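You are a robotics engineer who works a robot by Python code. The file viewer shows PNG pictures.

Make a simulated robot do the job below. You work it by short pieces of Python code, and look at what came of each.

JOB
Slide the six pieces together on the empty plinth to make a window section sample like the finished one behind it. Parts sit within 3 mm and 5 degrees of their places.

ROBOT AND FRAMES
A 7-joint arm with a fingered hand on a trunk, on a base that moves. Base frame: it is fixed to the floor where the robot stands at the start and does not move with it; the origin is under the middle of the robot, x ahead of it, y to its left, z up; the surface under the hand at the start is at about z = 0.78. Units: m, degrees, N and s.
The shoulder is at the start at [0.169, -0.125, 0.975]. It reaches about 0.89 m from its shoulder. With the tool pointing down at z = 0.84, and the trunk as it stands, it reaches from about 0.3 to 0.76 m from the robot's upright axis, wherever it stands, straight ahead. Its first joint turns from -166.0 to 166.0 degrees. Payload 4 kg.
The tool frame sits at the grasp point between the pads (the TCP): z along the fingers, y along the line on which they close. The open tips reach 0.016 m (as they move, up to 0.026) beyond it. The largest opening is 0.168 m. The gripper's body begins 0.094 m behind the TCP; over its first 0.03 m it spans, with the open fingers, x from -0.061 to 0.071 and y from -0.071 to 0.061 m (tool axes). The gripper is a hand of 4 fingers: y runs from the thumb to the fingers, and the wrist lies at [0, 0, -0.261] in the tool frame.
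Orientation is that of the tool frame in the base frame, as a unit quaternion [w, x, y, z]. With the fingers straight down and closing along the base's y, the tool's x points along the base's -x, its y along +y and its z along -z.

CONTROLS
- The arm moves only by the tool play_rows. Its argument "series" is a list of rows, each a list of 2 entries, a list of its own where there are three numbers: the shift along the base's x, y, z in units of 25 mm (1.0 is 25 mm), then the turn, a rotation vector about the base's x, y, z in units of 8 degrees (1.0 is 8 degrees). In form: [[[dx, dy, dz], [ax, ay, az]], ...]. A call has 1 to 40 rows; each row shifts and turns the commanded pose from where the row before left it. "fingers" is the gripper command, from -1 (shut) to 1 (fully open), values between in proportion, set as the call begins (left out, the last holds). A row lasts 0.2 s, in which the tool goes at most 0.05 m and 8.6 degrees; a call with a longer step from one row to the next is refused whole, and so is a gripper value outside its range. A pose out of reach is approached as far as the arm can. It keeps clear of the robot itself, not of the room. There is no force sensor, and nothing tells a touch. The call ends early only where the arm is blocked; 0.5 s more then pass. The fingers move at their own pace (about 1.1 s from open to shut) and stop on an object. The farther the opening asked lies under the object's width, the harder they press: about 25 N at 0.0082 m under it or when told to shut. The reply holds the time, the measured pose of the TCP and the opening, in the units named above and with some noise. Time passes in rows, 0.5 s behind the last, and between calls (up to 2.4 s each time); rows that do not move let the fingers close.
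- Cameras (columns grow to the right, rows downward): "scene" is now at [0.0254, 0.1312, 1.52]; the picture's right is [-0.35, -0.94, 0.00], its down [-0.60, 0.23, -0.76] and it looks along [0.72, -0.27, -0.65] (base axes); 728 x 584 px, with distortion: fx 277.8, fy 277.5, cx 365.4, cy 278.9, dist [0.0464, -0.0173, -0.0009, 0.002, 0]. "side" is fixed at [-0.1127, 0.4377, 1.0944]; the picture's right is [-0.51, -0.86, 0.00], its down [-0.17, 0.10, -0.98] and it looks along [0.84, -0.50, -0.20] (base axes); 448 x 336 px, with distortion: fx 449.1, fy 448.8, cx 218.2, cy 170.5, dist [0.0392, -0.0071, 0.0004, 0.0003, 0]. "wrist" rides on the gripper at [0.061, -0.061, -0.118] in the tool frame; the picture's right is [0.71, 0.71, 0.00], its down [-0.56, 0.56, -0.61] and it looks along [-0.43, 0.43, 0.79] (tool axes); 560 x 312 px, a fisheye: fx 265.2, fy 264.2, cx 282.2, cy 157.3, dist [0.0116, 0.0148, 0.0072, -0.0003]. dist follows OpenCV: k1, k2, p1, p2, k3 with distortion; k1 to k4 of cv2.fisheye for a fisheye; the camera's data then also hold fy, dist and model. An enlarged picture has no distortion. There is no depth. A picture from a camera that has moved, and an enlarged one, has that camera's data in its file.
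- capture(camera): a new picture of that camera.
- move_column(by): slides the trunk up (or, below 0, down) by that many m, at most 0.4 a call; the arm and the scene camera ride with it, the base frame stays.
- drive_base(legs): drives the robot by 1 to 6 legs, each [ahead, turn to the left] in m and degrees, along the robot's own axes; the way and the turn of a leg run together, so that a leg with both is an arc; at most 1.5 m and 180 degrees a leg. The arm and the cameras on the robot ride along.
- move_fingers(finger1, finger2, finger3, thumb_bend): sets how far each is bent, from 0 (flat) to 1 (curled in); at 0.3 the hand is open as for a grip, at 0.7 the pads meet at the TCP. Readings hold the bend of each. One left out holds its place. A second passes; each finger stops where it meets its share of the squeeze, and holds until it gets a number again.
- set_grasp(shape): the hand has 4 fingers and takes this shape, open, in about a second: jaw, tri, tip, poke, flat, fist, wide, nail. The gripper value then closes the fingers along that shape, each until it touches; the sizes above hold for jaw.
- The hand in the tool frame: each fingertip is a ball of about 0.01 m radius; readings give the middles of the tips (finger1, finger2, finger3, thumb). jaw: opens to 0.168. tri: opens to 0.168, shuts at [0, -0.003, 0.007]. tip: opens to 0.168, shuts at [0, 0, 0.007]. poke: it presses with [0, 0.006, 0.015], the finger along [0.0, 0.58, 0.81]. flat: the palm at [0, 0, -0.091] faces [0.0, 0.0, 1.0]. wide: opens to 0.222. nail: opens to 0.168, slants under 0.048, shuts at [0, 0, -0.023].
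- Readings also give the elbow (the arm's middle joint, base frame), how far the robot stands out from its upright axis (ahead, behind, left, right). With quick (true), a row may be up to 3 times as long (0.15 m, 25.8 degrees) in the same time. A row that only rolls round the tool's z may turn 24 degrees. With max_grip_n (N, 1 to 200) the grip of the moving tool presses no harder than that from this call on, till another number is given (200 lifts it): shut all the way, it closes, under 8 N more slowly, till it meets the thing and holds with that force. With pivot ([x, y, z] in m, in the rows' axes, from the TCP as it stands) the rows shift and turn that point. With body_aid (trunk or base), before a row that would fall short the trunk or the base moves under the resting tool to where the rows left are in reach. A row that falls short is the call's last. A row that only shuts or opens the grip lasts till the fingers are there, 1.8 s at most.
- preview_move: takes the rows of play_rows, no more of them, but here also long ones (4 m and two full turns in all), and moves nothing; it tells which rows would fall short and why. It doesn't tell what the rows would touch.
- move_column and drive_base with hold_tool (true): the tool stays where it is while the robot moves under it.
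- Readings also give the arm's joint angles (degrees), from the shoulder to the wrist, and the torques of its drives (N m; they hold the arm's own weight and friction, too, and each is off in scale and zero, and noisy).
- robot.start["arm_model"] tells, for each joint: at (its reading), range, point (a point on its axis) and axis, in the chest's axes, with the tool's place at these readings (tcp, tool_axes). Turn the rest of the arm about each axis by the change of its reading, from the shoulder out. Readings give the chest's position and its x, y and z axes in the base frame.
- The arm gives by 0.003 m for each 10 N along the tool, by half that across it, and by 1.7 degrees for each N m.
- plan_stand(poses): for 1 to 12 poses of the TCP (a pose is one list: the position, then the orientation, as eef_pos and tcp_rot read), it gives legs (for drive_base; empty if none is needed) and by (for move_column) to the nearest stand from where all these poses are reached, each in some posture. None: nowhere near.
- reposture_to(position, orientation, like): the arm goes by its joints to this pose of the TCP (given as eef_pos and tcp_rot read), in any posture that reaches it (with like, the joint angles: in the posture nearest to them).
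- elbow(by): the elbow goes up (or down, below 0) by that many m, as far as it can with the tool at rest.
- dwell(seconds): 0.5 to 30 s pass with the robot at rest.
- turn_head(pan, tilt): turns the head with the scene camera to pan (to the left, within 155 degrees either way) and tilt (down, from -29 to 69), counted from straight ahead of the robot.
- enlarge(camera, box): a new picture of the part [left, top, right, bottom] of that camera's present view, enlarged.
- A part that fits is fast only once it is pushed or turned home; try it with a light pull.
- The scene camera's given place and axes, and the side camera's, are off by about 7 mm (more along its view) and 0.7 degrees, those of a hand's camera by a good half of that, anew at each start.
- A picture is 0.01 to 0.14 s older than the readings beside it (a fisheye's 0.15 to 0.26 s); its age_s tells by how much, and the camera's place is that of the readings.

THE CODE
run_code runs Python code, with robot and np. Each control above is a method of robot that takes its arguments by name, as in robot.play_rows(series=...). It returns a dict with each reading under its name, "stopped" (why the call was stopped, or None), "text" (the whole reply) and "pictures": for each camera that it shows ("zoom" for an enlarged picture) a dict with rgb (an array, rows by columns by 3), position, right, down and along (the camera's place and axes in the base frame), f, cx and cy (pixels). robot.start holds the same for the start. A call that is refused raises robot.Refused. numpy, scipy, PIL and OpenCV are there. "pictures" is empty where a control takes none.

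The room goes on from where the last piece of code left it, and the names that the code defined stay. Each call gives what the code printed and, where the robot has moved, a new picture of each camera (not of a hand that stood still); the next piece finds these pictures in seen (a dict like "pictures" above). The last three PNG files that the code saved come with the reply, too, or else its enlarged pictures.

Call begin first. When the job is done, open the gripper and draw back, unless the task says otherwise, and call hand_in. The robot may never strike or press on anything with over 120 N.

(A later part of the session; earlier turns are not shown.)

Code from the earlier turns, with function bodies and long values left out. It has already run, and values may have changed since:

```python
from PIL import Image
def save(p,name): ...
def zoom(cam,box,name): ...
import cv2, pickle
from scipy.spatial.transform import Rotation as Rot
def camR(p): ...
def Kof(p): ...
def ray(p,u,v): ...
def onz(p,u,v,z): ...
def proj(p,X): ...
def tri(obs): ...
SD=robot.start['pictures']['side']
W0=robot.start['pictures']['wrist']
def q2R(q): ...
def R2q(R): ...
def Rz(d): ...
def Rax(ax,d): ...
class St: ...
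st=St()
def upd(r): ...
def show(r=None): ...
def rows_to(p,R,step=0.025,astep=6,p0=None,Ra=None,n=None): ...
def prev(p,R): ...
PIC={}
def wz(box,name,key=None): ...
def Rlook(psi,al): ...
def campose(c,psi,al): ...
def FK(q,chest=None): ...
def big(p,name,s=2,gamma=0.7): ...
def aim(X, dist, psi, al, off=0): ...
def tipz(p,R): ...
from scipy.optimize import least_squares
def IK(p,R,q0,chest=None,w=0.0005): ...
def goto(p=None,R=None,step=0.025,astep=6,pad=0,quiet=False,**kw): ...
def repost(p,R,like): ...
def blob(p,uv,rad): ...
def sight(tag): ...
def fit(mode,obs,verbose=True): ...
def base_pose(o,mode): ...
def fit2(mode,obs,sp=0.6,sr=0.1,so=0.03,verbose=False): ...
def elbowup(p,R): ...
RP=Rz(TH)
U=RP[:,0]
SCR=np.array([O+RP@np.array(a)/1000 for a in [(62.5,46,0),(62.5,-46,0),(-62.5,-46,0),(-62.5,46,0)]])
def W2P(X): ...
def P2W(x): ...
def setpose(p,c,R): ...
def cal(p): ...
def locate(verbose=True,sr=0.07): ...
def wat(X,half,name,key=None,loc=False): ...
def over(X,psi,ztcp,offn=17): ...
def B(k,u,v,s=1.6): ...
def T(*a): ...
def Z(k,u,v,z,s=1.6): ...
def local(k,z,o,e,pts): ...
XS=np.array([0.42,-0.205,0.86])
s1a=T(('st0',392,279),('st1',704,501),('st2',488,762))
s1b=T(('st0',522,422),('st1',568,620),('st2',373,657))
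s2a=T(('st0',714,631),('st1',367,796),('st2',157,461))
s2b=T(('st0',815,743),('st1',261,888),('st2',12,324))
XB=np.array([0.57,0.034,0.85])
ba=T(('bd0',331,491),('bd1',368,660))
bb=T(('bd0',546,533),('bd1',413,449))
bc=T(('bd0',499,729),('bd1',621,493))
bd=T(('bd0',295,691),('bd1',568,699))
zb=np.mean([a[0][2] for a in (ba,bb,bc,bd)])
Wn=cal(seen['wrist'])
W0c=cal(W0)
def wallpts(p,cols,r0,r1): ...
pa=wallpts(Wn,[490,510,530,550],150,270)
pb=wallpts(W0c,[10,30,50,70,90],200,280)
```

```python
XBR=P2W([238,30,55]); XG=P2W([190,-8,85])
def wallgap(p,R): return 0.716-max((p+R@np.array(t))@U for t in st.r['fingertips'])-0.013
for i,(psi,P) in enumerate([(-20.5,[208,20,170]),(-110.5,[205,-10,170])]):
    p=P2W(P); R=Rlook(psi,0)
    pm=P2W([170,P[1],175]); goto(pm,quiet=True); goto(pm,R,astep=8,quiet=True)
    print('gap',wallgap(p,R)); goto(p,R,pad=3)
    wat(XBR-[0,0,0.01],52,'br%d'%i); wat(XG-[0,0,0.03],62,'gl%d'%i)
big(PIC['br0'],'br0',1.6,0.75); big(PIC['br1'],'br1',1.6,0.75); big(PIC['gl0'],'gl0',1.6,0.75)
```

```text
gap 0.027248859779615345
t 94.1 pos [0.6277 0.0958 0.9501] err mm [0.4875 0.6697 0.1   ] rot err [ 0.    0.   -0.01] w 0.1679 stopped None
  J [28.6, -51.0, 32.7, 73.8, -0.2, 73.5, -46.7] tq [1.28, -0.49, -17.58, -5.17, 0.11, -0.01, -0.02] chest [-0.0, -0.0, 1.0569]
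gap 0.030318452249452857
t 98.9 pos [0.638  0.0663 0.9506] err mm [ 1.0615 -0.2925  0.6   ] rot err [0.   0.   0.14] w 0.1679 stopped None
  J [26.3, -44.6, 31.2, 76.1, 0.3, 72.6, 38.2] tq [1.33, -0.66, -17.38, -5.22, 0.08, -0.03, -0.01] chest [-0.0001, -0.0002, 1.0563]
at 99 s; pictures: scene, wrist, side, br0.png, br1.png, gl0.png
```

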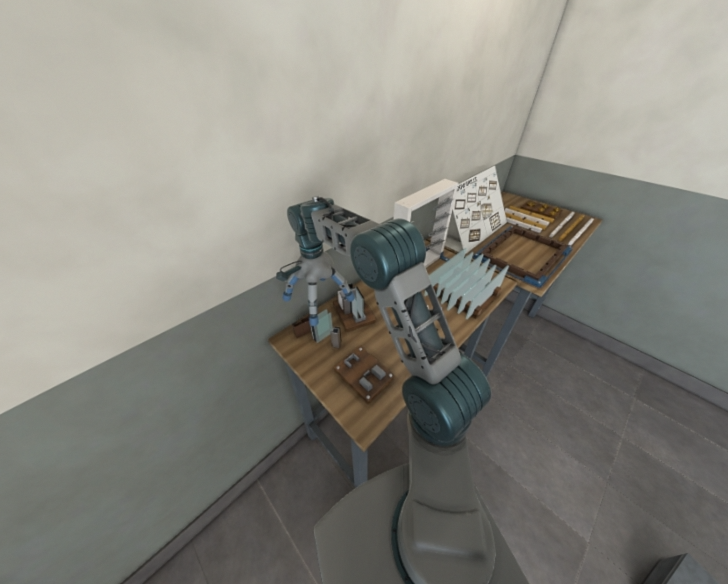

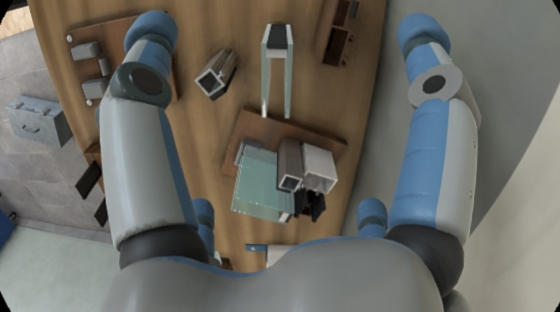

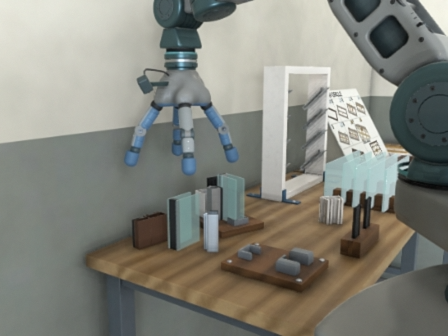

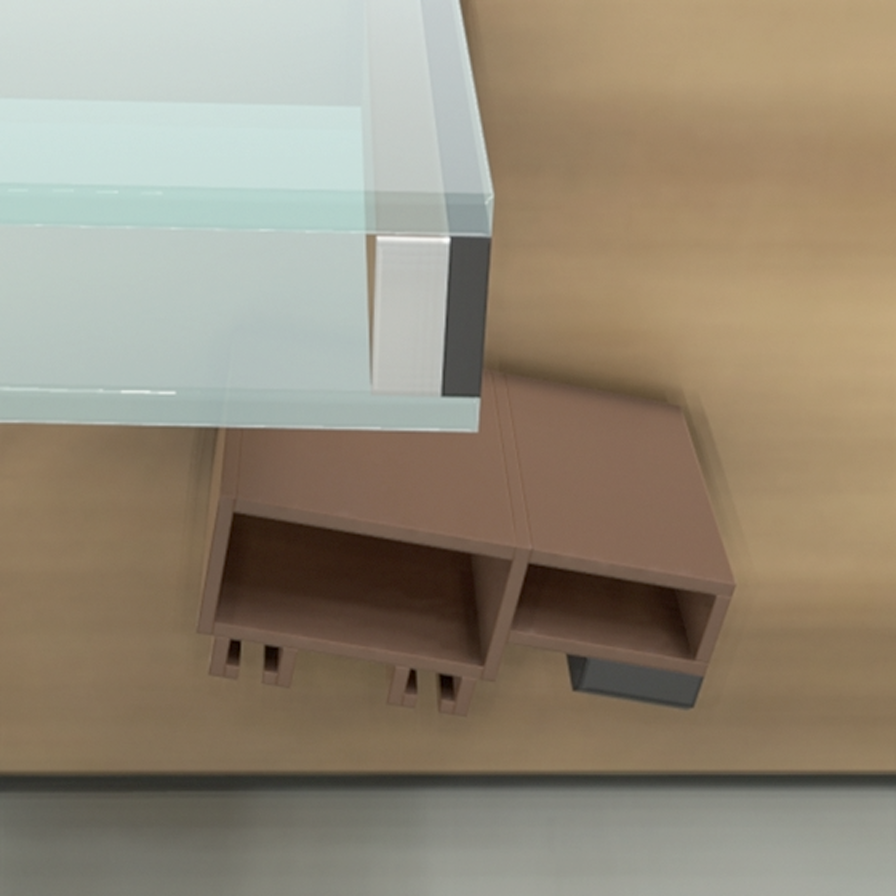

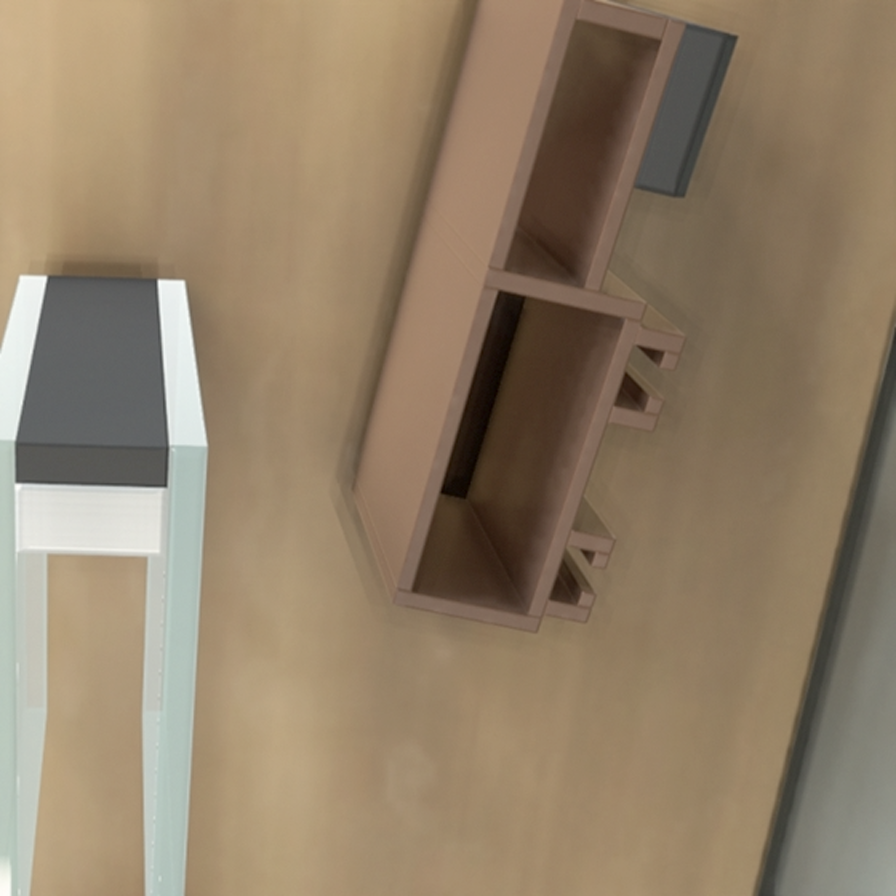

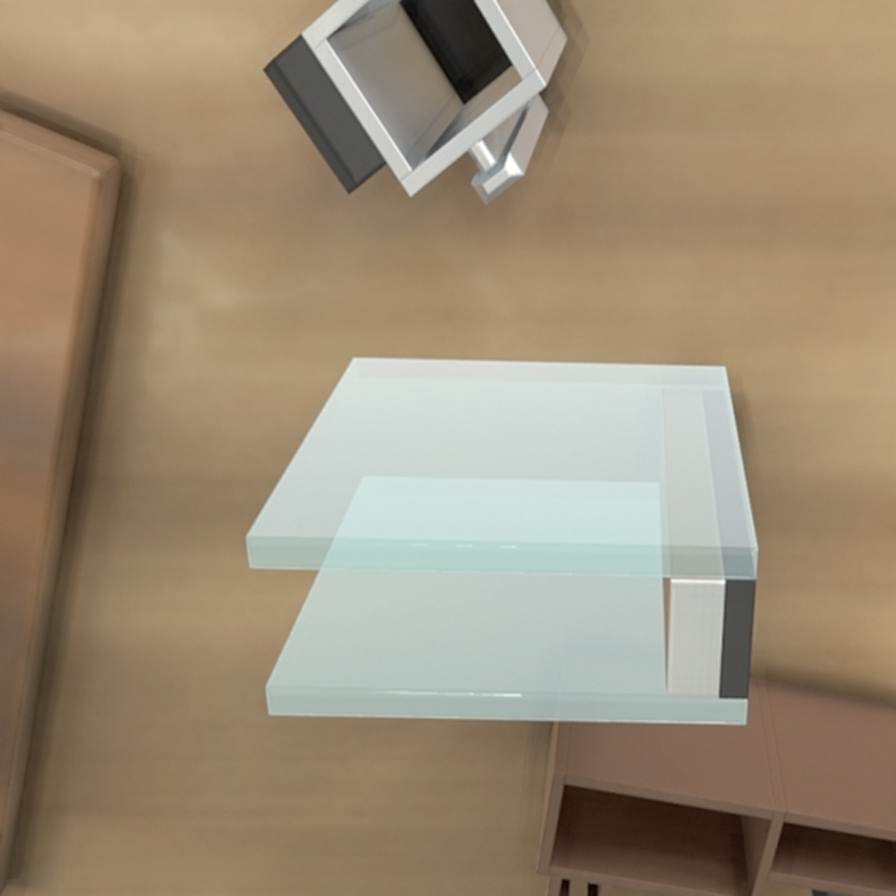

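```python
ra=T(('br0',222,495),('br1',393,604)); rb=T(('br0',197,631),('br1',537,632)); rc=T(('br0',494,681),('br1',645,303)); rd=T(('br0',702,675),('br1',686,22))
for a in (ra,rb,rc,rd): print(a)
zr=np.mean([a[0][2] for a in (ra,rb,rc,rd)])
local('br0',zr,(222,495),(735,585),[(197,631),(494,681),(702,675),(207,674),(221,676),(236,678),(261,683),(290,688),(386,703),(415,708),(438,712),(466,716),(574,689),(694,708),(566,655)])
local('br1',zr,(393,604),(490,269),[(537,632),(645,303),(686,22),(727,33),(676,195),(635,187),(587,622),(596,596),(607,566),(616,540),(655,430),(664,402),(676,366),(685,336)])
print(Z('br0',682,406,1))
big(PIC['gl1'],'gl1',1.6,0.75)
```

```text
(array([235.46,   2.27,  56.88]), array([0.11, 0.11]))
(array([254.95,  -1.62,  55.94]), array([0.03, 0.03]))
(array([262.16,  37.05,  56.23]), array([0.18, 0.18]))
(array([261.9 ,  64.36,  55.24]), array([0.21, 0.21]))
br0 origin [235.78   2.3 ] len 65.74 ang 78.97
   (197, 631) -0.17 -19.46
   (494, 681) 39.08 -19.49
   (702, 675) 65.52 -13.48
   (207, 674) 2.07 -25.54
   (221, 676) 3.91 -25.49
   (236, 678) 5.88 -25.42
   (261, 683) 9.22 -25.55
   (290, 688) 13.07 -25.58
   (386, 703) 25.9 -25.45
   (415, 708) 29.81 -25.48
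   (438, 712) 32.93 -25.51
   (466, 716) 36.7 -25.42
   (574, 689) 49.66 -18.69
   (694, 708) 65.97 -18.52
   (566, 655) 47.32 -13.92
br1 origin [235.65   1.92] len 39.45 ang 78.84
   (537, 632) 0.27 -19.61
   (645, 303) 39.7 -19.11
   (686, 22) 66.47 -13.29
   (727, 33) 66.43 -18.07
   (676, 195) 50.86 -18.47
   (635, 187) 50.68 -13.58
   (587, 622) 2.82 -25.59
   (596, 596) 6.23 -25.56
   (607, 566) 10.11 -25.6
   (616, 540) 13.4 -25.56
   (655, 430) 26.72 -25.53
   (664, 402) 29.94 -25.41
   (676, 366) 34.01 -25.31
   (685, 336) 37.31 -25.11
[248.6683  67.35     1.    ]
at 99 s; pictures: gl1.png
```

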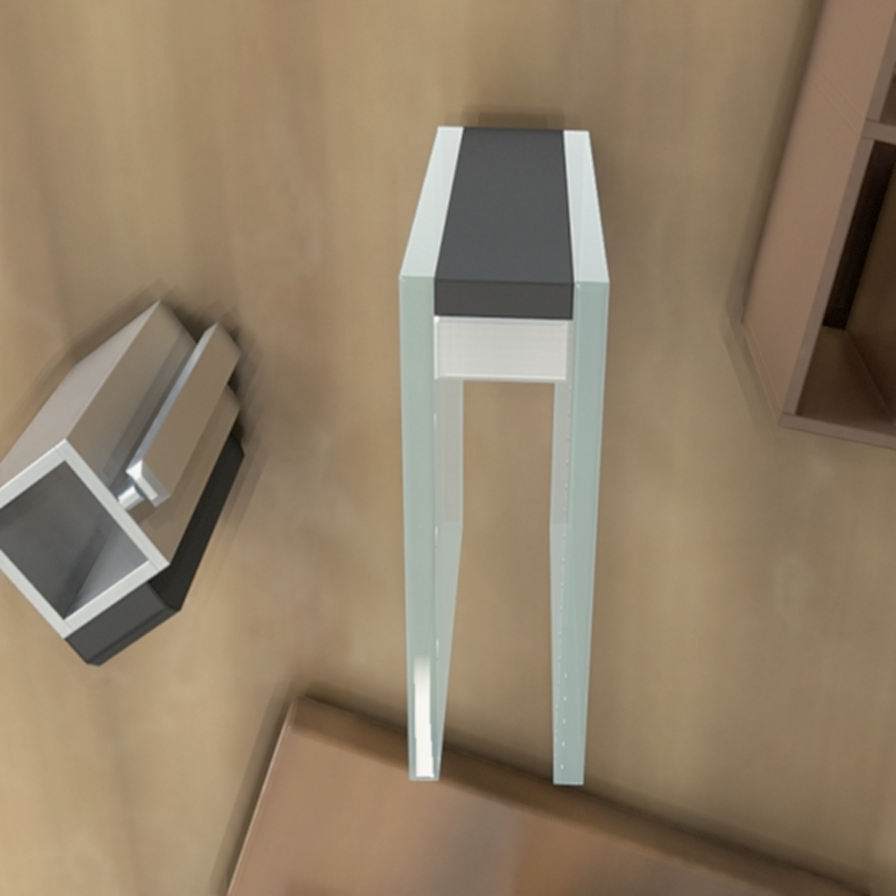

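```python
ga=T(('gl0',247,535),('gl1',409,779)); gb=T(('gl0',757,548),('gl1',400,275)); gc=T(('gl0',746,724),('gl1',609,282)); gd=T(('gl0',268,715),('gl1',583,785))
for a in (ga,gb,gc,gd): print(a)
print('bot',T(('gl0',725,367),('gl1',438,126)))
def locpic(p):
    p=cal(p); ob=[]
    for j,X in enumerate(SCR):
        rad=p['f']*0.004/np.dot(X-p['position'],p['along']); c=blob(p,proj(p,X)[0],rad)
        if c is not None: ob.append((j,(c-[p['cx'],p['cy']])/p['f']))
    c0=p['position']; Rc0=camR(p)
    def res(x):
        c=c0+x[:3]/1000; Rc=Rot.from_rotvec(np.radians(x[3:])).as_matrix()@Rc0; out=[]
        for j,xy in ob:
            Y=Rc.T@(SCR[j]-c); out+=list((Y[:2]/Y[2]-xy)*Y[2]*1000/0.06)
        return np.r_[out,x[:3]/0.5,x[3:]/0.07]
    x=least_squares(res,np.zeros(6)).x; print(len(ob),x.round(2))
    return setpose(p,c0+x[:3]/1000,Rot.from_rotvec(np.radians(x[3:])).as_matrix()@Rc0)
for k in ['cv3','cv7','cv11','c0','c3','c2']: PIC[k+'L']=locpic(PIC[k])
for k in ['w1a','w1b','w2a','w2b','w2c','w2d']: PIC[k+'L']=cal(PIC[k])
def rect(p,z,ur,vr,s=8,name=None,grid=10,o=(0,0),ang=0,gamma=0.75,ret=False):
    us=np.arange(ur[0],ur[1],1/s); vs=np.arange(vr[1],vr[0],-1/s); uu,vv=np.meshgrid(us,vs)
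    ca,sa=np.cos(np.radians(ang)),np.sin(np.radians(ang))
    X=P2W(np.stack([o[0]+ca*uu.ravel()-sa*vv.ravel(),o[1]+sa*uu.ravel()+ca*vv.ravel(),np.full(uu.size,z)],1)); uv=proj(p,X).astype(np.float32)
    im=cv2.remap(p['rgb'],uv[:,0].reshape(uu.shape),uv[:,1].reshape(uu.shape),cv2.INTER_CUBIC)
    im=(255*(im/255.)**gamma).astype(np.uint8)
    if grid:
        ov=im.copy()
        for u in np.arange(np.ceil(ur[0]/grid)*grid,ur[1],grid):
            x=int(round((u-ur[0])*s)); cv2.line(ov,(x,0),(x,im.shape[0]),(0,255,255),1); cv2.putText(im,'%d'%u,(x+2,12),0,0.4,(255,255,0),1)
        for v in np.arange(np.ceil(vr[0]/grid)*grid,vr[1],grid):
            y=int(round((vr[1]-v)*s)); cv2.line(ov,(0,y),(im.shape[1],y),(0,255,255),1); cv2.putText(im,'%d'%v,(2,y-2),0,0.4,(255,255,0),1)
        im=cv2.addWeighted(im,0.75,ov,0.25,0)
    if name: Image.fromarray(im).save(name+'.png')
    return im
for k in ['cv11L','cv3L','c3L']: big(PIC[k],k,2,0.8)
```

```text
(array([183.78, -32.62,  96.6 ]), array([0.09, 0.09]))
(array([185.56,  31.14,  96.04]), array([0.13, 0.13]))
(array([209.06,  30.63,  96.34]), array([0.09, 0.09]))
(array([207.53, -33.45,  96.7 ]), array([0.01, 0.01]))
bot (array([185.53,  31.19,   3.72]), array([0.18, 0.18]))
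4 [ 0.27  0.13 -0.24  0.07 -0.    0.02]
4 [ 0.25  0.27  0.01  0.05 -0.03 -0.03]
4 [ 0.02  0.39  0.25  0.05 -0.01 -0.03]
4 [ 0.83  0.03 -0.32 -0.01 -0.08  0.  ]
4 [-0.   -0.25 -0.03 -0.   -0.04 -0.04]
4 [ 0.01 -0.02 -0.52 -0.01 -0.02  0.05]
at 99 s; pictures: cv11L.png, cv3L.png, c3L.png
```

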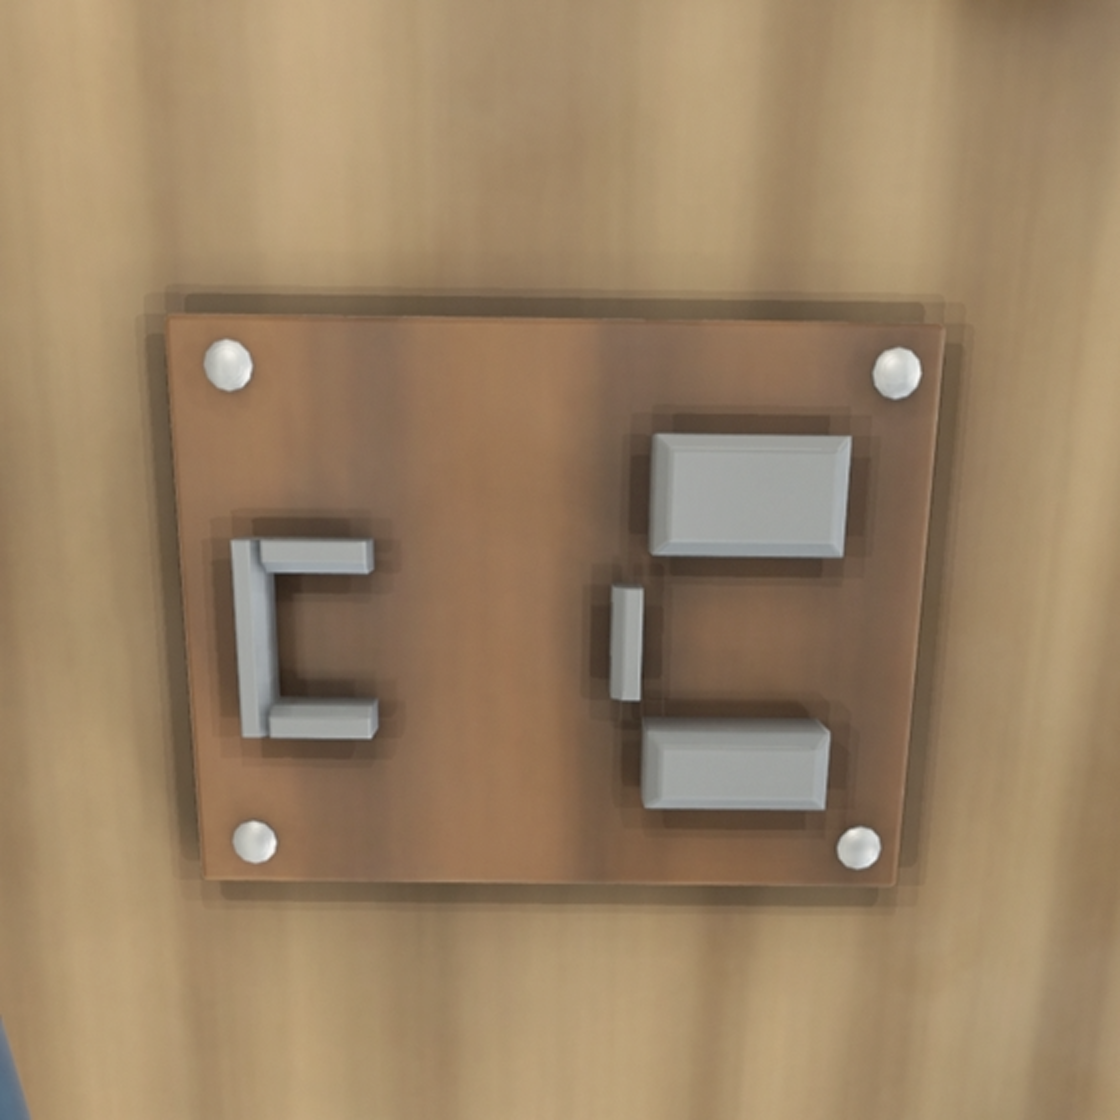

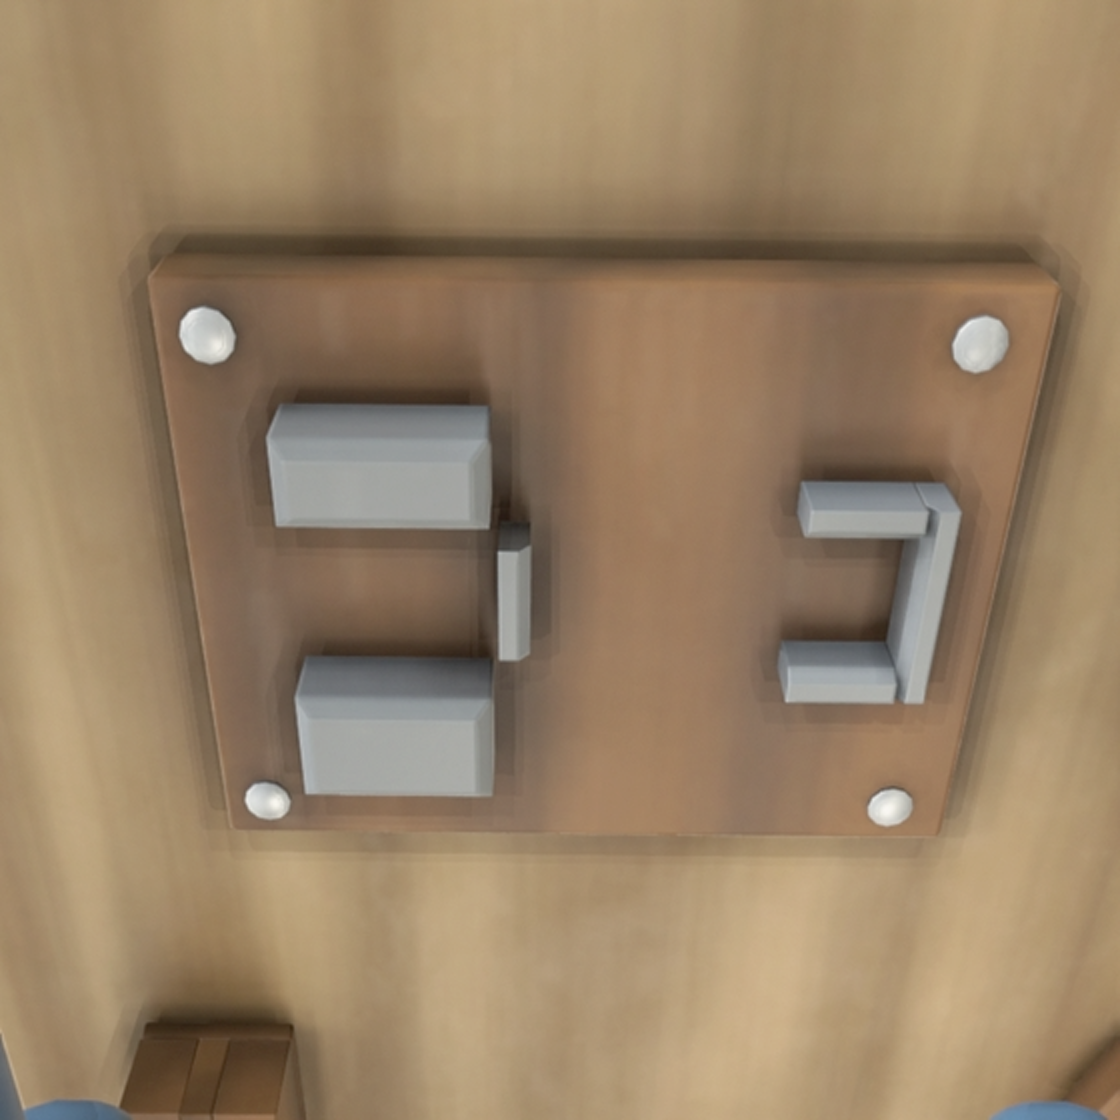

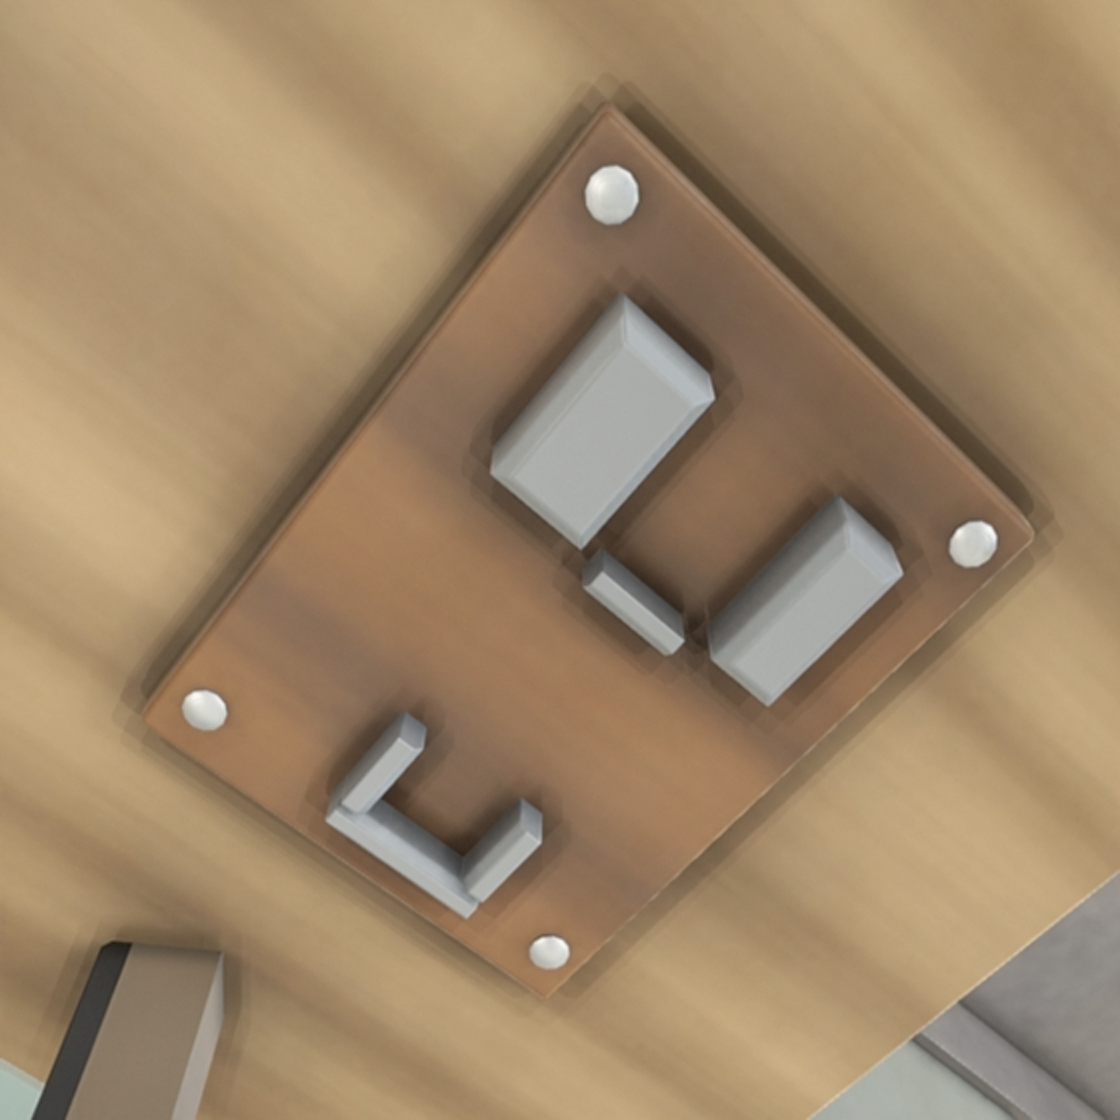

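```python
def T2(*a):
    X,e=tri([B(*x,s=2) for x in a]); return W2P(X).round(2),(np.array(e)*1000).round(2)
print('white shoulder')
print(T2(('cv11L',844,556),('cv3L',295,698),('c3L',715,398))); print(T2(('cv11L',650,554),('cv3L',494,700),('c3L',582,549)))
print(T2(('cv11L',653,433),('c3L',490,471))); 
print('white top',T2(('cv11L',829,543),('cv3L',310,716)),T2(('cv11L',666,541),('cv3L',478,717)))
print('white bottom',T2(('cv3L',304,657),('c3L',711,377)))
print('brown shoulder',T2(('cv11L',825,809),('cv3L',266,439),('c3L',903,574)),T2(('cv11L',645,808),('cv3L',491,441),('c3L',767,706)))
print(T2(('cv11L',830,731),('cv3L',275,526),('c3L',848,535)),T2(('cv11L',642,729),('cv3L',490,528),('c3L',710,655)))
for nm,pts in dict(wb=[(653,433),(852,436),(844,556),(650,554)],bb=[(825,809),(645,808),(830,731),(642,729)]).items(): print(nm,[Z('cv11L',*q,27.5,s=2)[:2].round(2) for q in pts])
print('stop',T2(('cv11L',612,586),('cv3L',530,657)),T2(('cv11L',641,700),('cv3L',497,549)))
print('stop bottom',[Z('cv3L',*q,13,s=2).round(2) for q in [(499,522),(529,522)]])
print('shoe bottom',[Z('cv3L',*q,13,s=2).round(2) for q in [(802,481),(945,484),(783,641),(887,643)]])
print('shoe top',T2(('cv11L',231,540),('cv3L',923,703),('c3L',326,819)),T2(('cv11L',243,737),('cv3L',961,514),('c3L',467,918)))
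print('shoe inner',[Z('cv11L',*q,13,s=2).round(2) for q in [(279,697),(372,699)]],[Z('cv11L',*q,22,s=2).round(2) for q in [(272,573),(373,573),(373,539)]])
print('plinth corners',T2(('cv11L',944,325),('cv3L',230,828),('c3L',610,103)),T2(('cv11L',894,886),('cv3L',149,278),('c3L',1034,538)),T2(('cv11L',166,315),('cv3L',939,836),('c3L',143,716)))
im=np.vstack([rect(PIC[k],27,(-60,70),(-45,45),8,grid=5) for k in ['cv11L','cv7L']]); Image.fromarray(im).save('a.png')
```

```text
white shoulder
(array([-52.12, -13.48,  27.27]), array([0.18, 0.23, 0.09]))
(array([-16.56, -13.41,  27.03]), array([0.15, 0.36, 0.51]))
(array([-16.48, -34.59,  25.05]), array([0.12, 0.12]))
white top (array([-49.07, -15.95,  29.3 ]), array([0.09, 0.09])) (array([-19.12, -15.96,  29.07]), array([0.03, 0.03]))
white bottom (array([-52.05, -12.98,  13.47]), array([0., 0.]))
brown shoulder (array([-52.03,  34.43,  27.5 ]), array([0.06, 0.11, 0.05])) (array([-16.7 ,  34.5 ,  27.28]), array([0.32, 0.46, 0.21]))
(array([-51.42,  19.93,  29.36]), array([1.19, 0.58, 0.91])) (array([-16.52,  19.2 ,  25.9 ]), array([0.54, 0.26, 0.42]))
wb [array([-16.26, -34.67]), array([-52.13, -34.56]), array([-52.25, -13.55]), array([-16.4 , -13.51])]
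bb [array([-52.09,  34.44]), array([-16.96,  34.62]), array([-51.98,  19.08]), array([-15.9 ,  19.09])]
stop (array([-9.8 , -7.23, 22.68]), array([0.07, 0.07])) (array([-15.68,  14.14,  23.76]), array([0.11, 0.11]))
stop bottom [array([-15.5 ,  14.13,  13.  ]), array([-10.24,  14.19,  13.  ])]
shoe bottom [array([36.66, 22.26, 13.  ]), array([61.32, 21.99, 13.  ]), array([36.91, -8.84, 13.  ]), array([56.22, -9.03, 13.  ])]
shoe top (array([ 61.47, -14.99,  24.16]), array([0.03, 0.18, 0.18])) (array([61.21, 21.93, 24.89]), array([0.05, 0.2 , 0.17]))
shoe inner [array([56.08, 16.11, 13.  ]), array([37.46, 16.31, 13.  ])] [array([54.56, -8.87, 22.  ]), array([35.48, -9.08, 22.  ]), array([ 35.31, -15.3 ,  22.  ])]
plinth corners (array([-71.65, -54.85,  10.27]), array([0.37, 0.3 , 0.45])) (array([-70.67,  54.49,  12.32]), array([0.1 , 0.07, 0.06])) (array([ 73.99, -54.62,  10.96]), array([0.06, 0.56, 0.62]))
at 99 s; pictures: a.png
```

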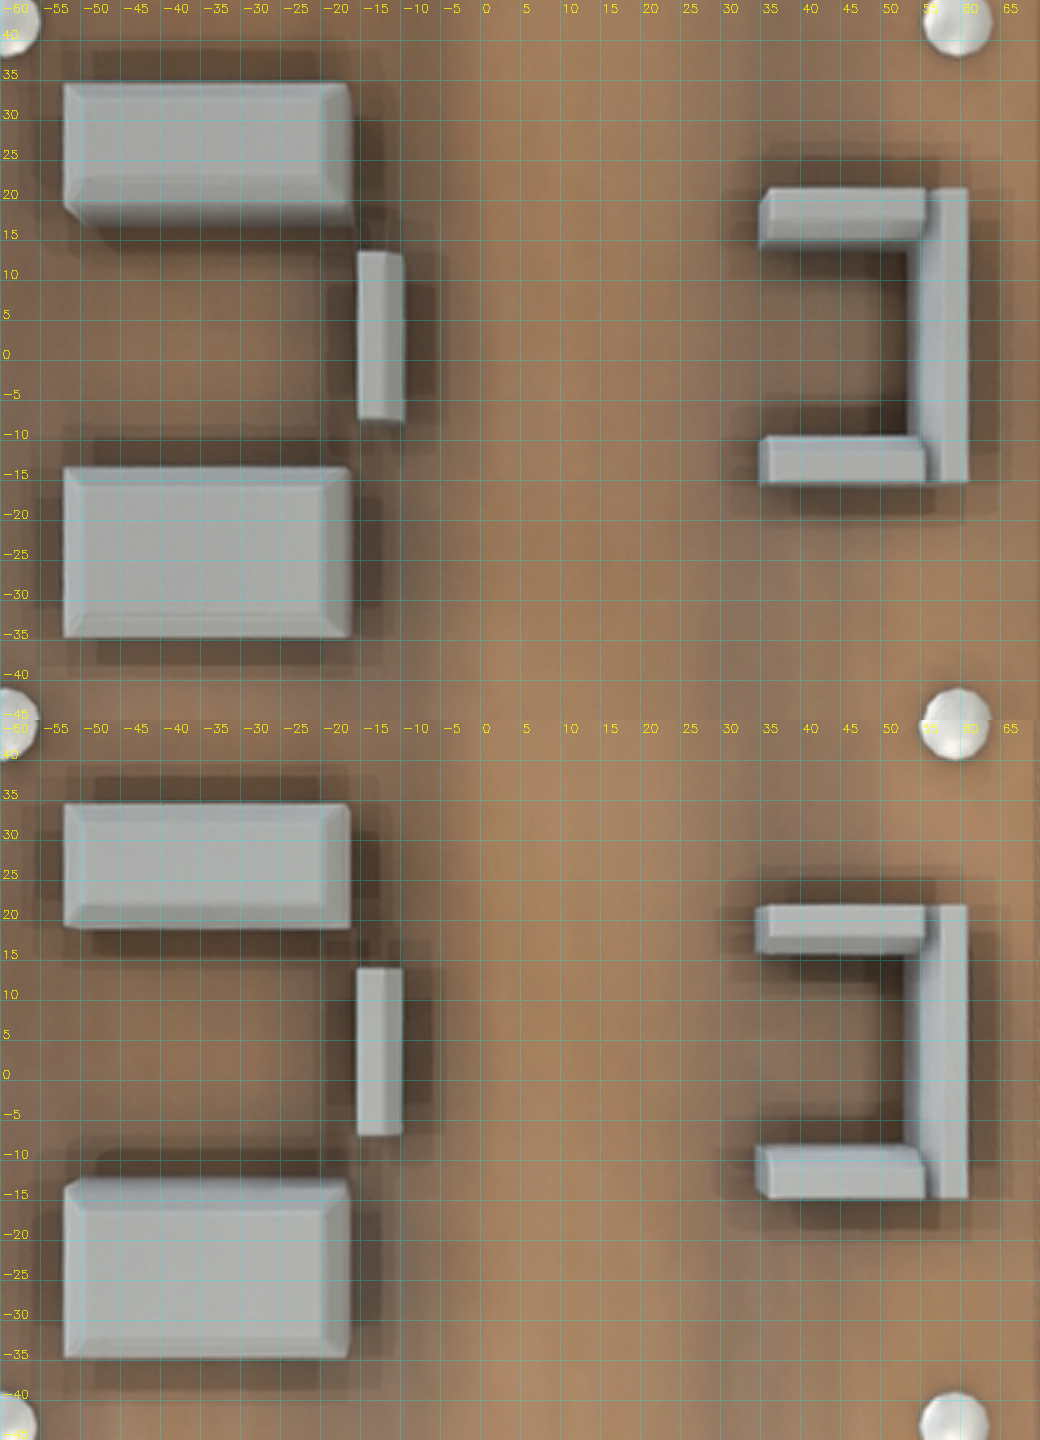

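```python
def onv(k,u,v,vv,s=2,ax=1):
    p,uu,vv_=B(k,u,v,s); d=ray(p,uu,vv_)@RP; o=W2P(p['position']); return o+d*(vv-o[ax])/d[ax]
print([onv('cv3L',u,v,55).round(2) for u,v in [(180,253),(600,257),(1030,263),(600,279)]])
print(T2(('c3L',224,952),('c3L',224,952)) if 0 else '', [Z('c3L',224,952,z,s=2).round(2) for z in (0,3)],[Z('c3L',131,943,z,s=2).round(2) for z in (0,3)])
# sample
print('glass',T2(('w2bL',502,633),('w1bL',620,778)),T2(('w2bL',803,556),('w1bL',438,668)))
print('white',T2(('w2bL',79,193),('w1bL',660,866)))
print('brown',T2(('w2bL',1046,782),('w1bL',456,148)))
print('bead',T2(('w2bL',203,748),('w1bL',902,750)),T2(('w2bL',268,984),('w1bL',1028,642)))
print('strip',T2(('w2bL',386,140),('w1bL',458,870)),T2(('w2bL',683,58),('w1bL',258,765)))
z=zoom('side',[215,235,335,295],'a.png'); big(z,'a',2)
```

```text
[array([-68.07,  55.  ,   0.02]), array([ 1.16, 55.  , -0.44]), array([72.15, 55.  ,  0.2 ]), array([ 0.8 , 55.  , 11.92])]
 [array([119.99,  -6.31,   0.  ]), array([117.89,  -7.08,   3.  ])] [array([132.14, -24.34,   0.  ]), array([129.93, -24.94,   3.  ])]
glass (array([ 215.37, -143.48,  108.65]), array([1.05, 1.05])) (array([ 206.44, -164.31,  109.89]), array([0.32, 0.32]))
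white (array([ 267.48, -131.71,   69.23]), array([0.29, 0.29]))
brown (array([ 178.56, -176.2 ,   68.95]), array([0.29, 0.29]))
bead (array([ 224.1 , -115.07,   85.86]), array([0.14, 0.14])) (array([ 205.14, -107.7 ,   85.77]), array([0.11, 0.11]))
strip (array([ 250.38, -155.19,   93.04]), array([0.23, 0.23])) (array([ 241.61, -177.58,   93.81]), array([0.06, 0.06]))
at 99 s; pictures: a.png
```

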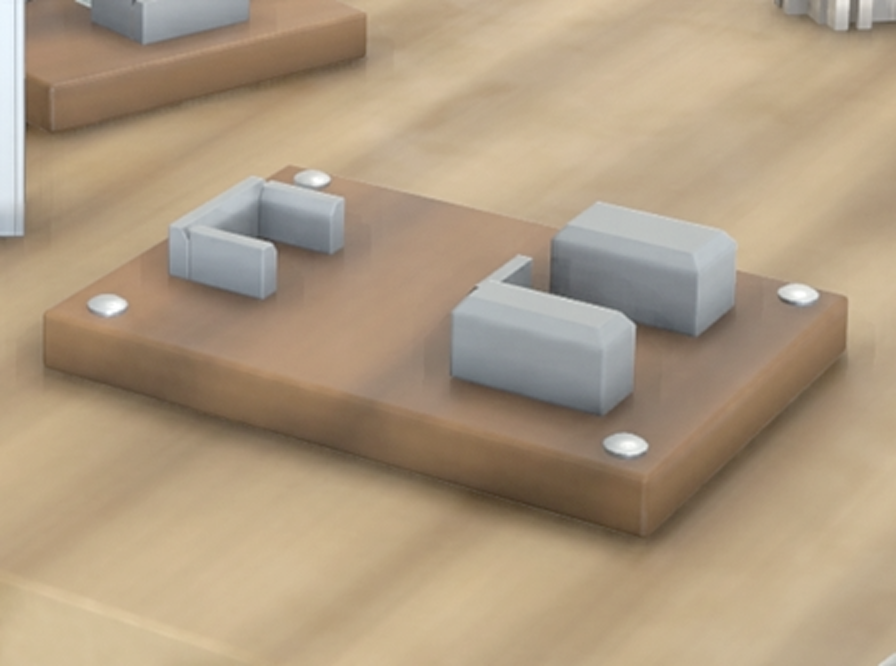

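```python
goto(P2W([120,-10,190]),quiet=True)
goto(P2W([-20,0,170]),Rlook(-41+0,0),astep=8)
def tips(r=None):
    r=r or st.r; print('w',r['grip_width'],'bend',r['bend'],'tips',(np.array(r['fingertips'])*1000).round(1).tolist())
def fing(g,n=1,**kw):
    r=upd(robot.play_rows(series=[[[0,0,0],[0,0,0]]]*n,fingers=float(g),**kw)); return r
upd(robot.set_grasp(shape='tip')); tips()
ims=[]
for g in [1,0,-0.4,-0.7,-1]:
    fing(g,3,max_grip_n=10); print(g,end=' '); tips()
    u,v=proj(SD,st.p+[0,0,0.07])[0]
    ims.append(zoom('side',[u-100,max(0,v-75),u+100,max(0,v-75)+150],'a.png')['rgb'])
Image.fromarray(np.vstack([np.hstack(ims[:2]),np.hstack(ims[2:4])])).save('a.png')
```

```text
t 102.5 pos [ 0.4286 -0.0176  0.9487] err mm [ 0.505   0.1246 -1.3   ] rot err [ 0.03 -0.25  0.25] w 0.1679 stopped None
  J [50.4, -73.3, -4.3, 123.8, 0.1, 60.2, -26.5] tq [0.53, 0.72, -7.8, -5.28, -0.13, 0.15, 0.08] chest [-0.0001, -0.0003, 1.0563]
w 0.1679 bend [0.06, 0.3, 0.06, 0.3] tips [[122.9, -0.3, -11.0], [0.0, 92.8, 6.6], [-123.2, -1.0, -11.5], [-0.8, -92.8, 6.2]]
1 w 0.1679 bend [0.04, 0.3, 0.04, 0.3] tips [[124.0, -0.2, -12.4], [0.0, 92.8, 6.6], [-124.1, -0.1, -12.9], [-0.8, -92.8, 6.2]]
0 w 0.084 bend [0.04, 0.5, 0.04, 0.5] tips [[124.0, -0.2, -12.4], [-0.1, 51.9, 6.6], [-124.1, -0.1, -12.9], [0.2, -51.2, 6.9]]
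-0.4 w 0.0518 bend [0.04, 0.58, 0.04, 0.57] tips [[124.9, 0.3, -13.2], [-0.2, 34.6, 6.8], [-125.1, 0.4, -13.1], [0.2, -35.0, 6.0]]
-0.7 w 0.025 bend [0.04, 0.64, 0.04, 0.64] tips [[123.9, 0.3, -12.4], [0.5, 21.6, 5.4], [-124.1, 0.9, -12.0], [0.0, -22.6, 6.8]]
-1 w 0.0001 bend [0.13, 0.7, 0.13, 0.7] tips [[115.4, -0.1, -5.3], [-0.2, 7.5, 7.1], [-115.1, 0.5, -5.6], [0.1, -4.4, 7.8]]
at 111 s; pictures: scene, wrist, side, a.png
```

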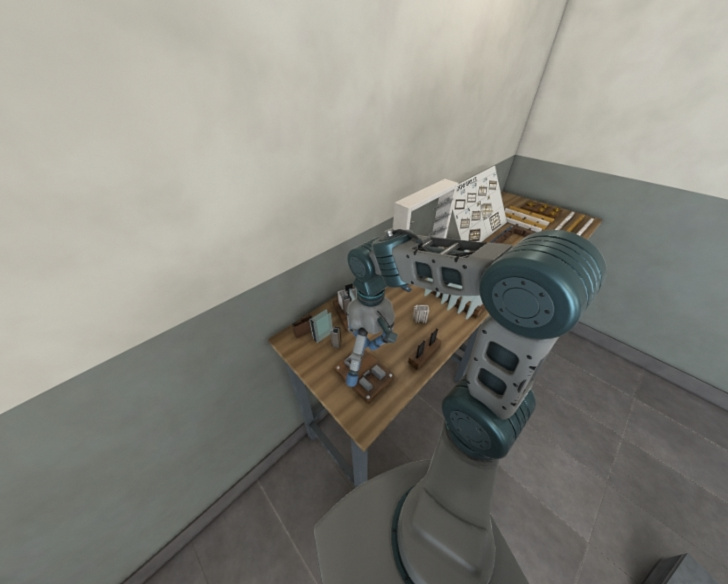

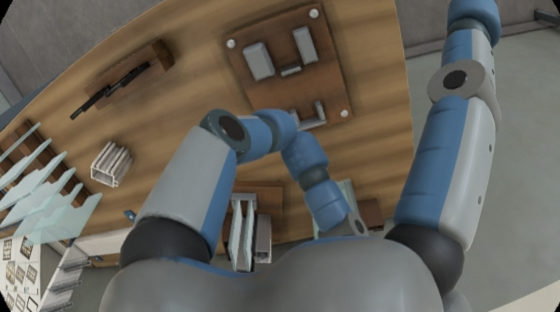

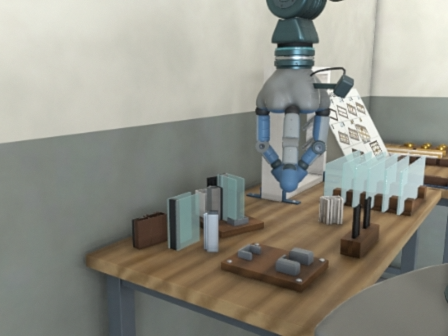

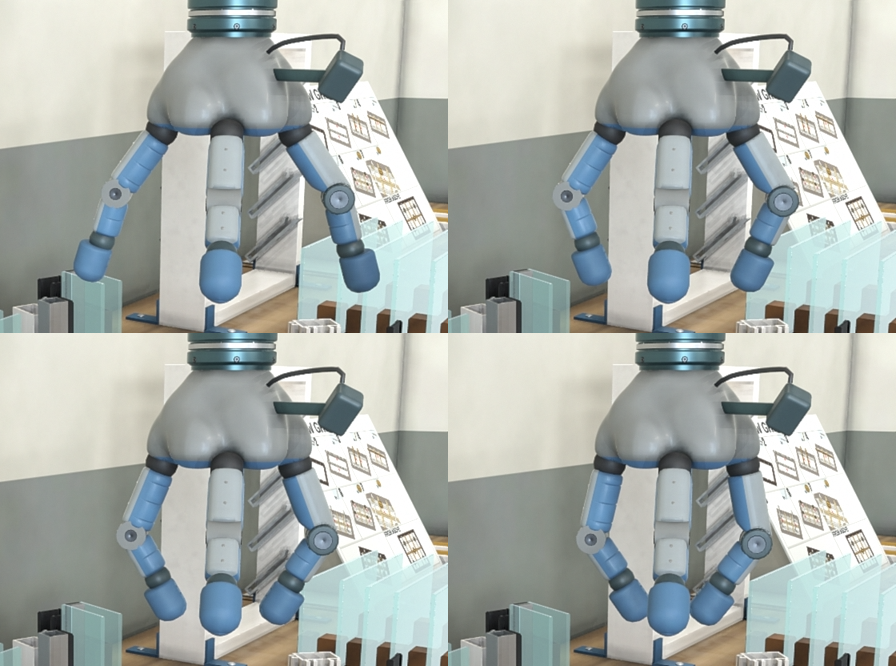

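```python
fing(0.2,3)
goto(R=Rlook(49,0),astep=8,quiet=True)
def sideim(dz=0.07,half=100):
    u,v=proj(SD,st.p+[0,0,dz])[0]; h=half*0.75
    return zoom('side',[u-half,max(0,v-h),u+half,max(0,v-h)+2*h],'a.png')['rgb']
ims=[]
for f1_,f3_ in [(0,0.56),(0,0.8),(0,1.0),(0.85,1.0)]:
    r=upd(robot.move_fingers(finger1=f1_,finger3=f3_)); upd(robot.dwell(seconds=1)); tips(); ims.append(sideim())
Image.fromarray(np.vstack([np.hstack(ims[:2]),np.hstack(ims[2:4])])).save('a.png')
```

```text
w 0.1305 bend [0.0, 0.46, 0.33, 0.46] tips [[130.1, 0.1, -18.9], [-0.1, 59.8, 7.5], [-85.8, -0.1, 10.3], [-0.3, -59.7, 7.4]]
w 0.1305 bend [0.0, 0.46, 0.53, 0.46] tips [[130.1, 0.1, -18.9], [-0.1, 59.8, 7.5], [-40.8, -0.4, 15.5], [-0.3, -59.7, 7.4]]
w 0.1305 bend [0.0, 0.46, 0.75, 0.46] tips [[130.1, 0.1, -18.9], [-0.1, 59.8, 7.5], [0.6, 0.4, -1.2], [-0.3, -59.7, 7.4]]
w 0.0939 bend [0.31, 0.46, 0.87, 0.46] tips [[90.5, 0.3, 6.9], [-0.1, 59.8, 7.5], [20.3, 0.3, -22.0], [-0.3, -59.7, 7.4]]
at 125 s; pictures: scene, wrist, side, a.png
```

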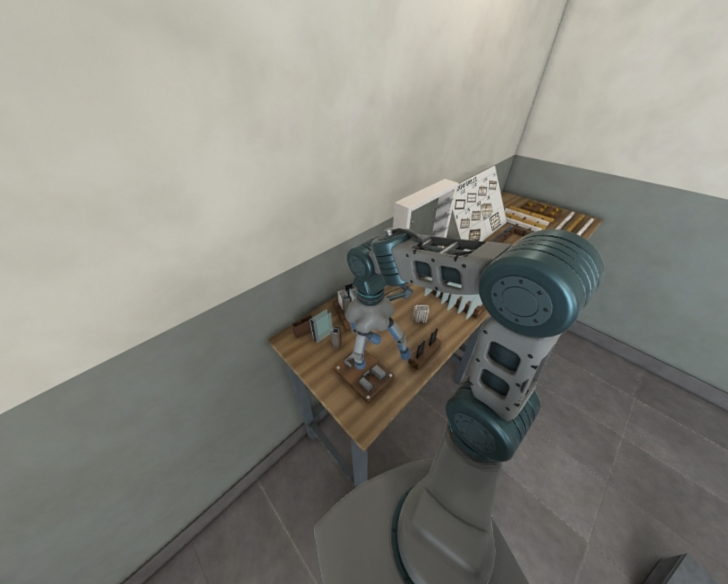

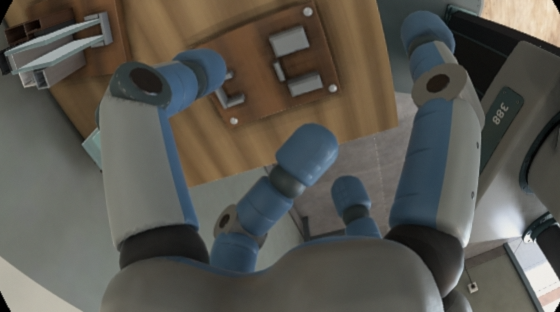

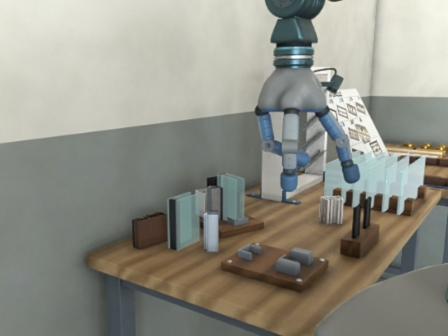

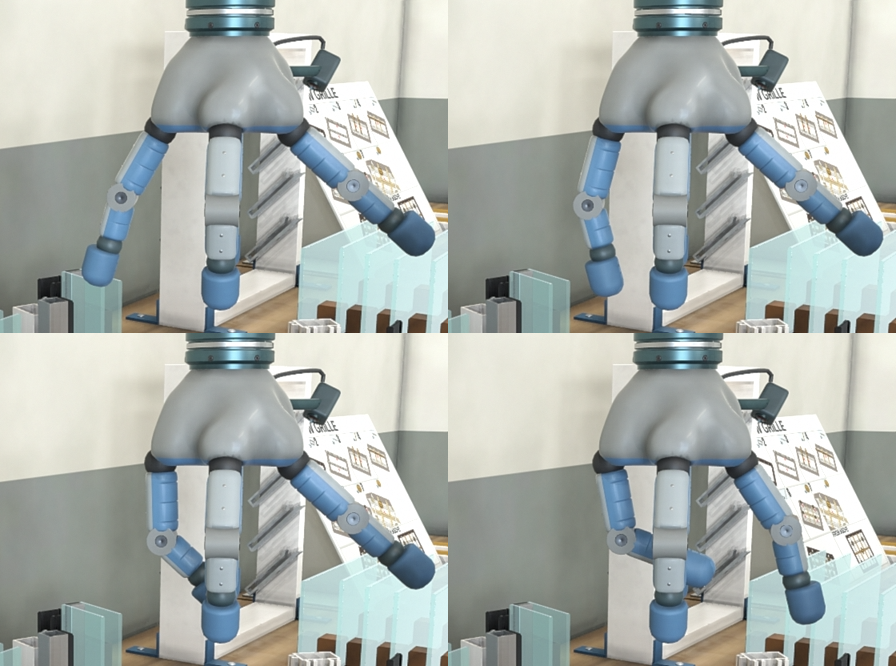

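```python
ims=[]
r=upd(robot.move_fingers(finger1=0,finger3=1.0)); tips(); print(r['text'])
r=upd(robot.move_fingers(finger1=0,finger3=1.0)); tips(); ims.append(sideim())
r=upd(robot.move_fingers(finger2=0.55,thumb_bend=0.55)); tips(); ims.append(sideim())
r=upd(robot.dwell(seconds=1)); tips()
r=upd(robot.move_fingers(finger2=0.40,thumb_bend=0.40)); tips()
r=upd(robot.move_fingers(finger2=0.48,thumb_bend=0.48)); tips()
Image.fromarray(np.hstack(ims[:2])).save('a.png')
```

```text
w 0.1123 bend [0.16, 0.46, 0.91, 0.46] tips [[112.0, -0.4, -2.9], [-0.1, 59.8, 7.5], [24.7, 0.5, -31.3], [-0.3, -59.7, 7.4]]
t: 126.3
eef_pos: [0.4286, -0.0172, 0.9498]
tcp_rot: [-0.002, -0.415, 0.91, 0.001]
grip_width: 0.1123
shape: fingers
bend: [0.16, 0.46, 0.91, 0.46]
fingertips: [[0.112, -0.0004, -0.0029], [-0.0001, 0.0598, 0.0075], [0.0247, 0.0005, -0.0313], [-0.0003, -0.0597, 0.0074]]
joint angles: [52.6, -75.7, -2.3, 121.6, -0.2, 61.0, -115.7]
joint torques: [0.71, 0.04, -8.49, -5.05, 0.02, 0.06, 0.02]
elbow: [0.1852, -0.1226, 1.3193]
trunk travel left (down, up): [-0.539, 0.051]
robot x, y, heading: [-0.0007, 0.0012, 0.2]
stands out: [0.506, 0.255, 0.267, 0.267]
chest position: [-0.0002, -0.0003, 1.0563]
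chest axes: [[1.0, 0.0, 0.0], [0.0, 1.0, 0.0], [0.0, 0.0, 1.0]]
head pan, tilt: [-20.5, 40.2]
w 0.1267 bend [0.0, 0.46, 0.95, 0.46] tips [[127.7, 0.0, -14.5], [-0.1, 59.8, 7.5], [23.3, -0.3, -39.4], [-0.3, -59.7, 7.4]]
w 0.1245 bend [0.0, 0.55, 0.98, 0.55] tips [[130.3, 0.1, -19.2], [0.5, 41.9, 6.4], [24.5, 0.4, -47.3], [-0.1, -41.8, 7.0]]
w 0.1245 bend [0.0, 0.55, 1.0, 0.55] tips [[130.3, 0.1, -19.2], [0.5, 41.9, 6.4], [22.6, 0.2, -51.1], [-0.1, -41.8, 7.0]]
w 0.1365 bend [0.0, 0.44, 1.0, 0.4] tips [[130.3, 0.1, -19.2], [0.2, 64.6, 7.2], [22.6, 0.2, -51.1], [0.3, -71.6, 6.6]]
w 0.1295 bend [0.0, 0.48, 1.0, 0.48] tips [[130.3, 0.1, -19.2], [-0.3, 56.1, 6.8], [22.6, 0.2, -51.1], [0.6, -56.3, 7.1]]
at 133 s; pictures: scene, wrist, side, a.png
```

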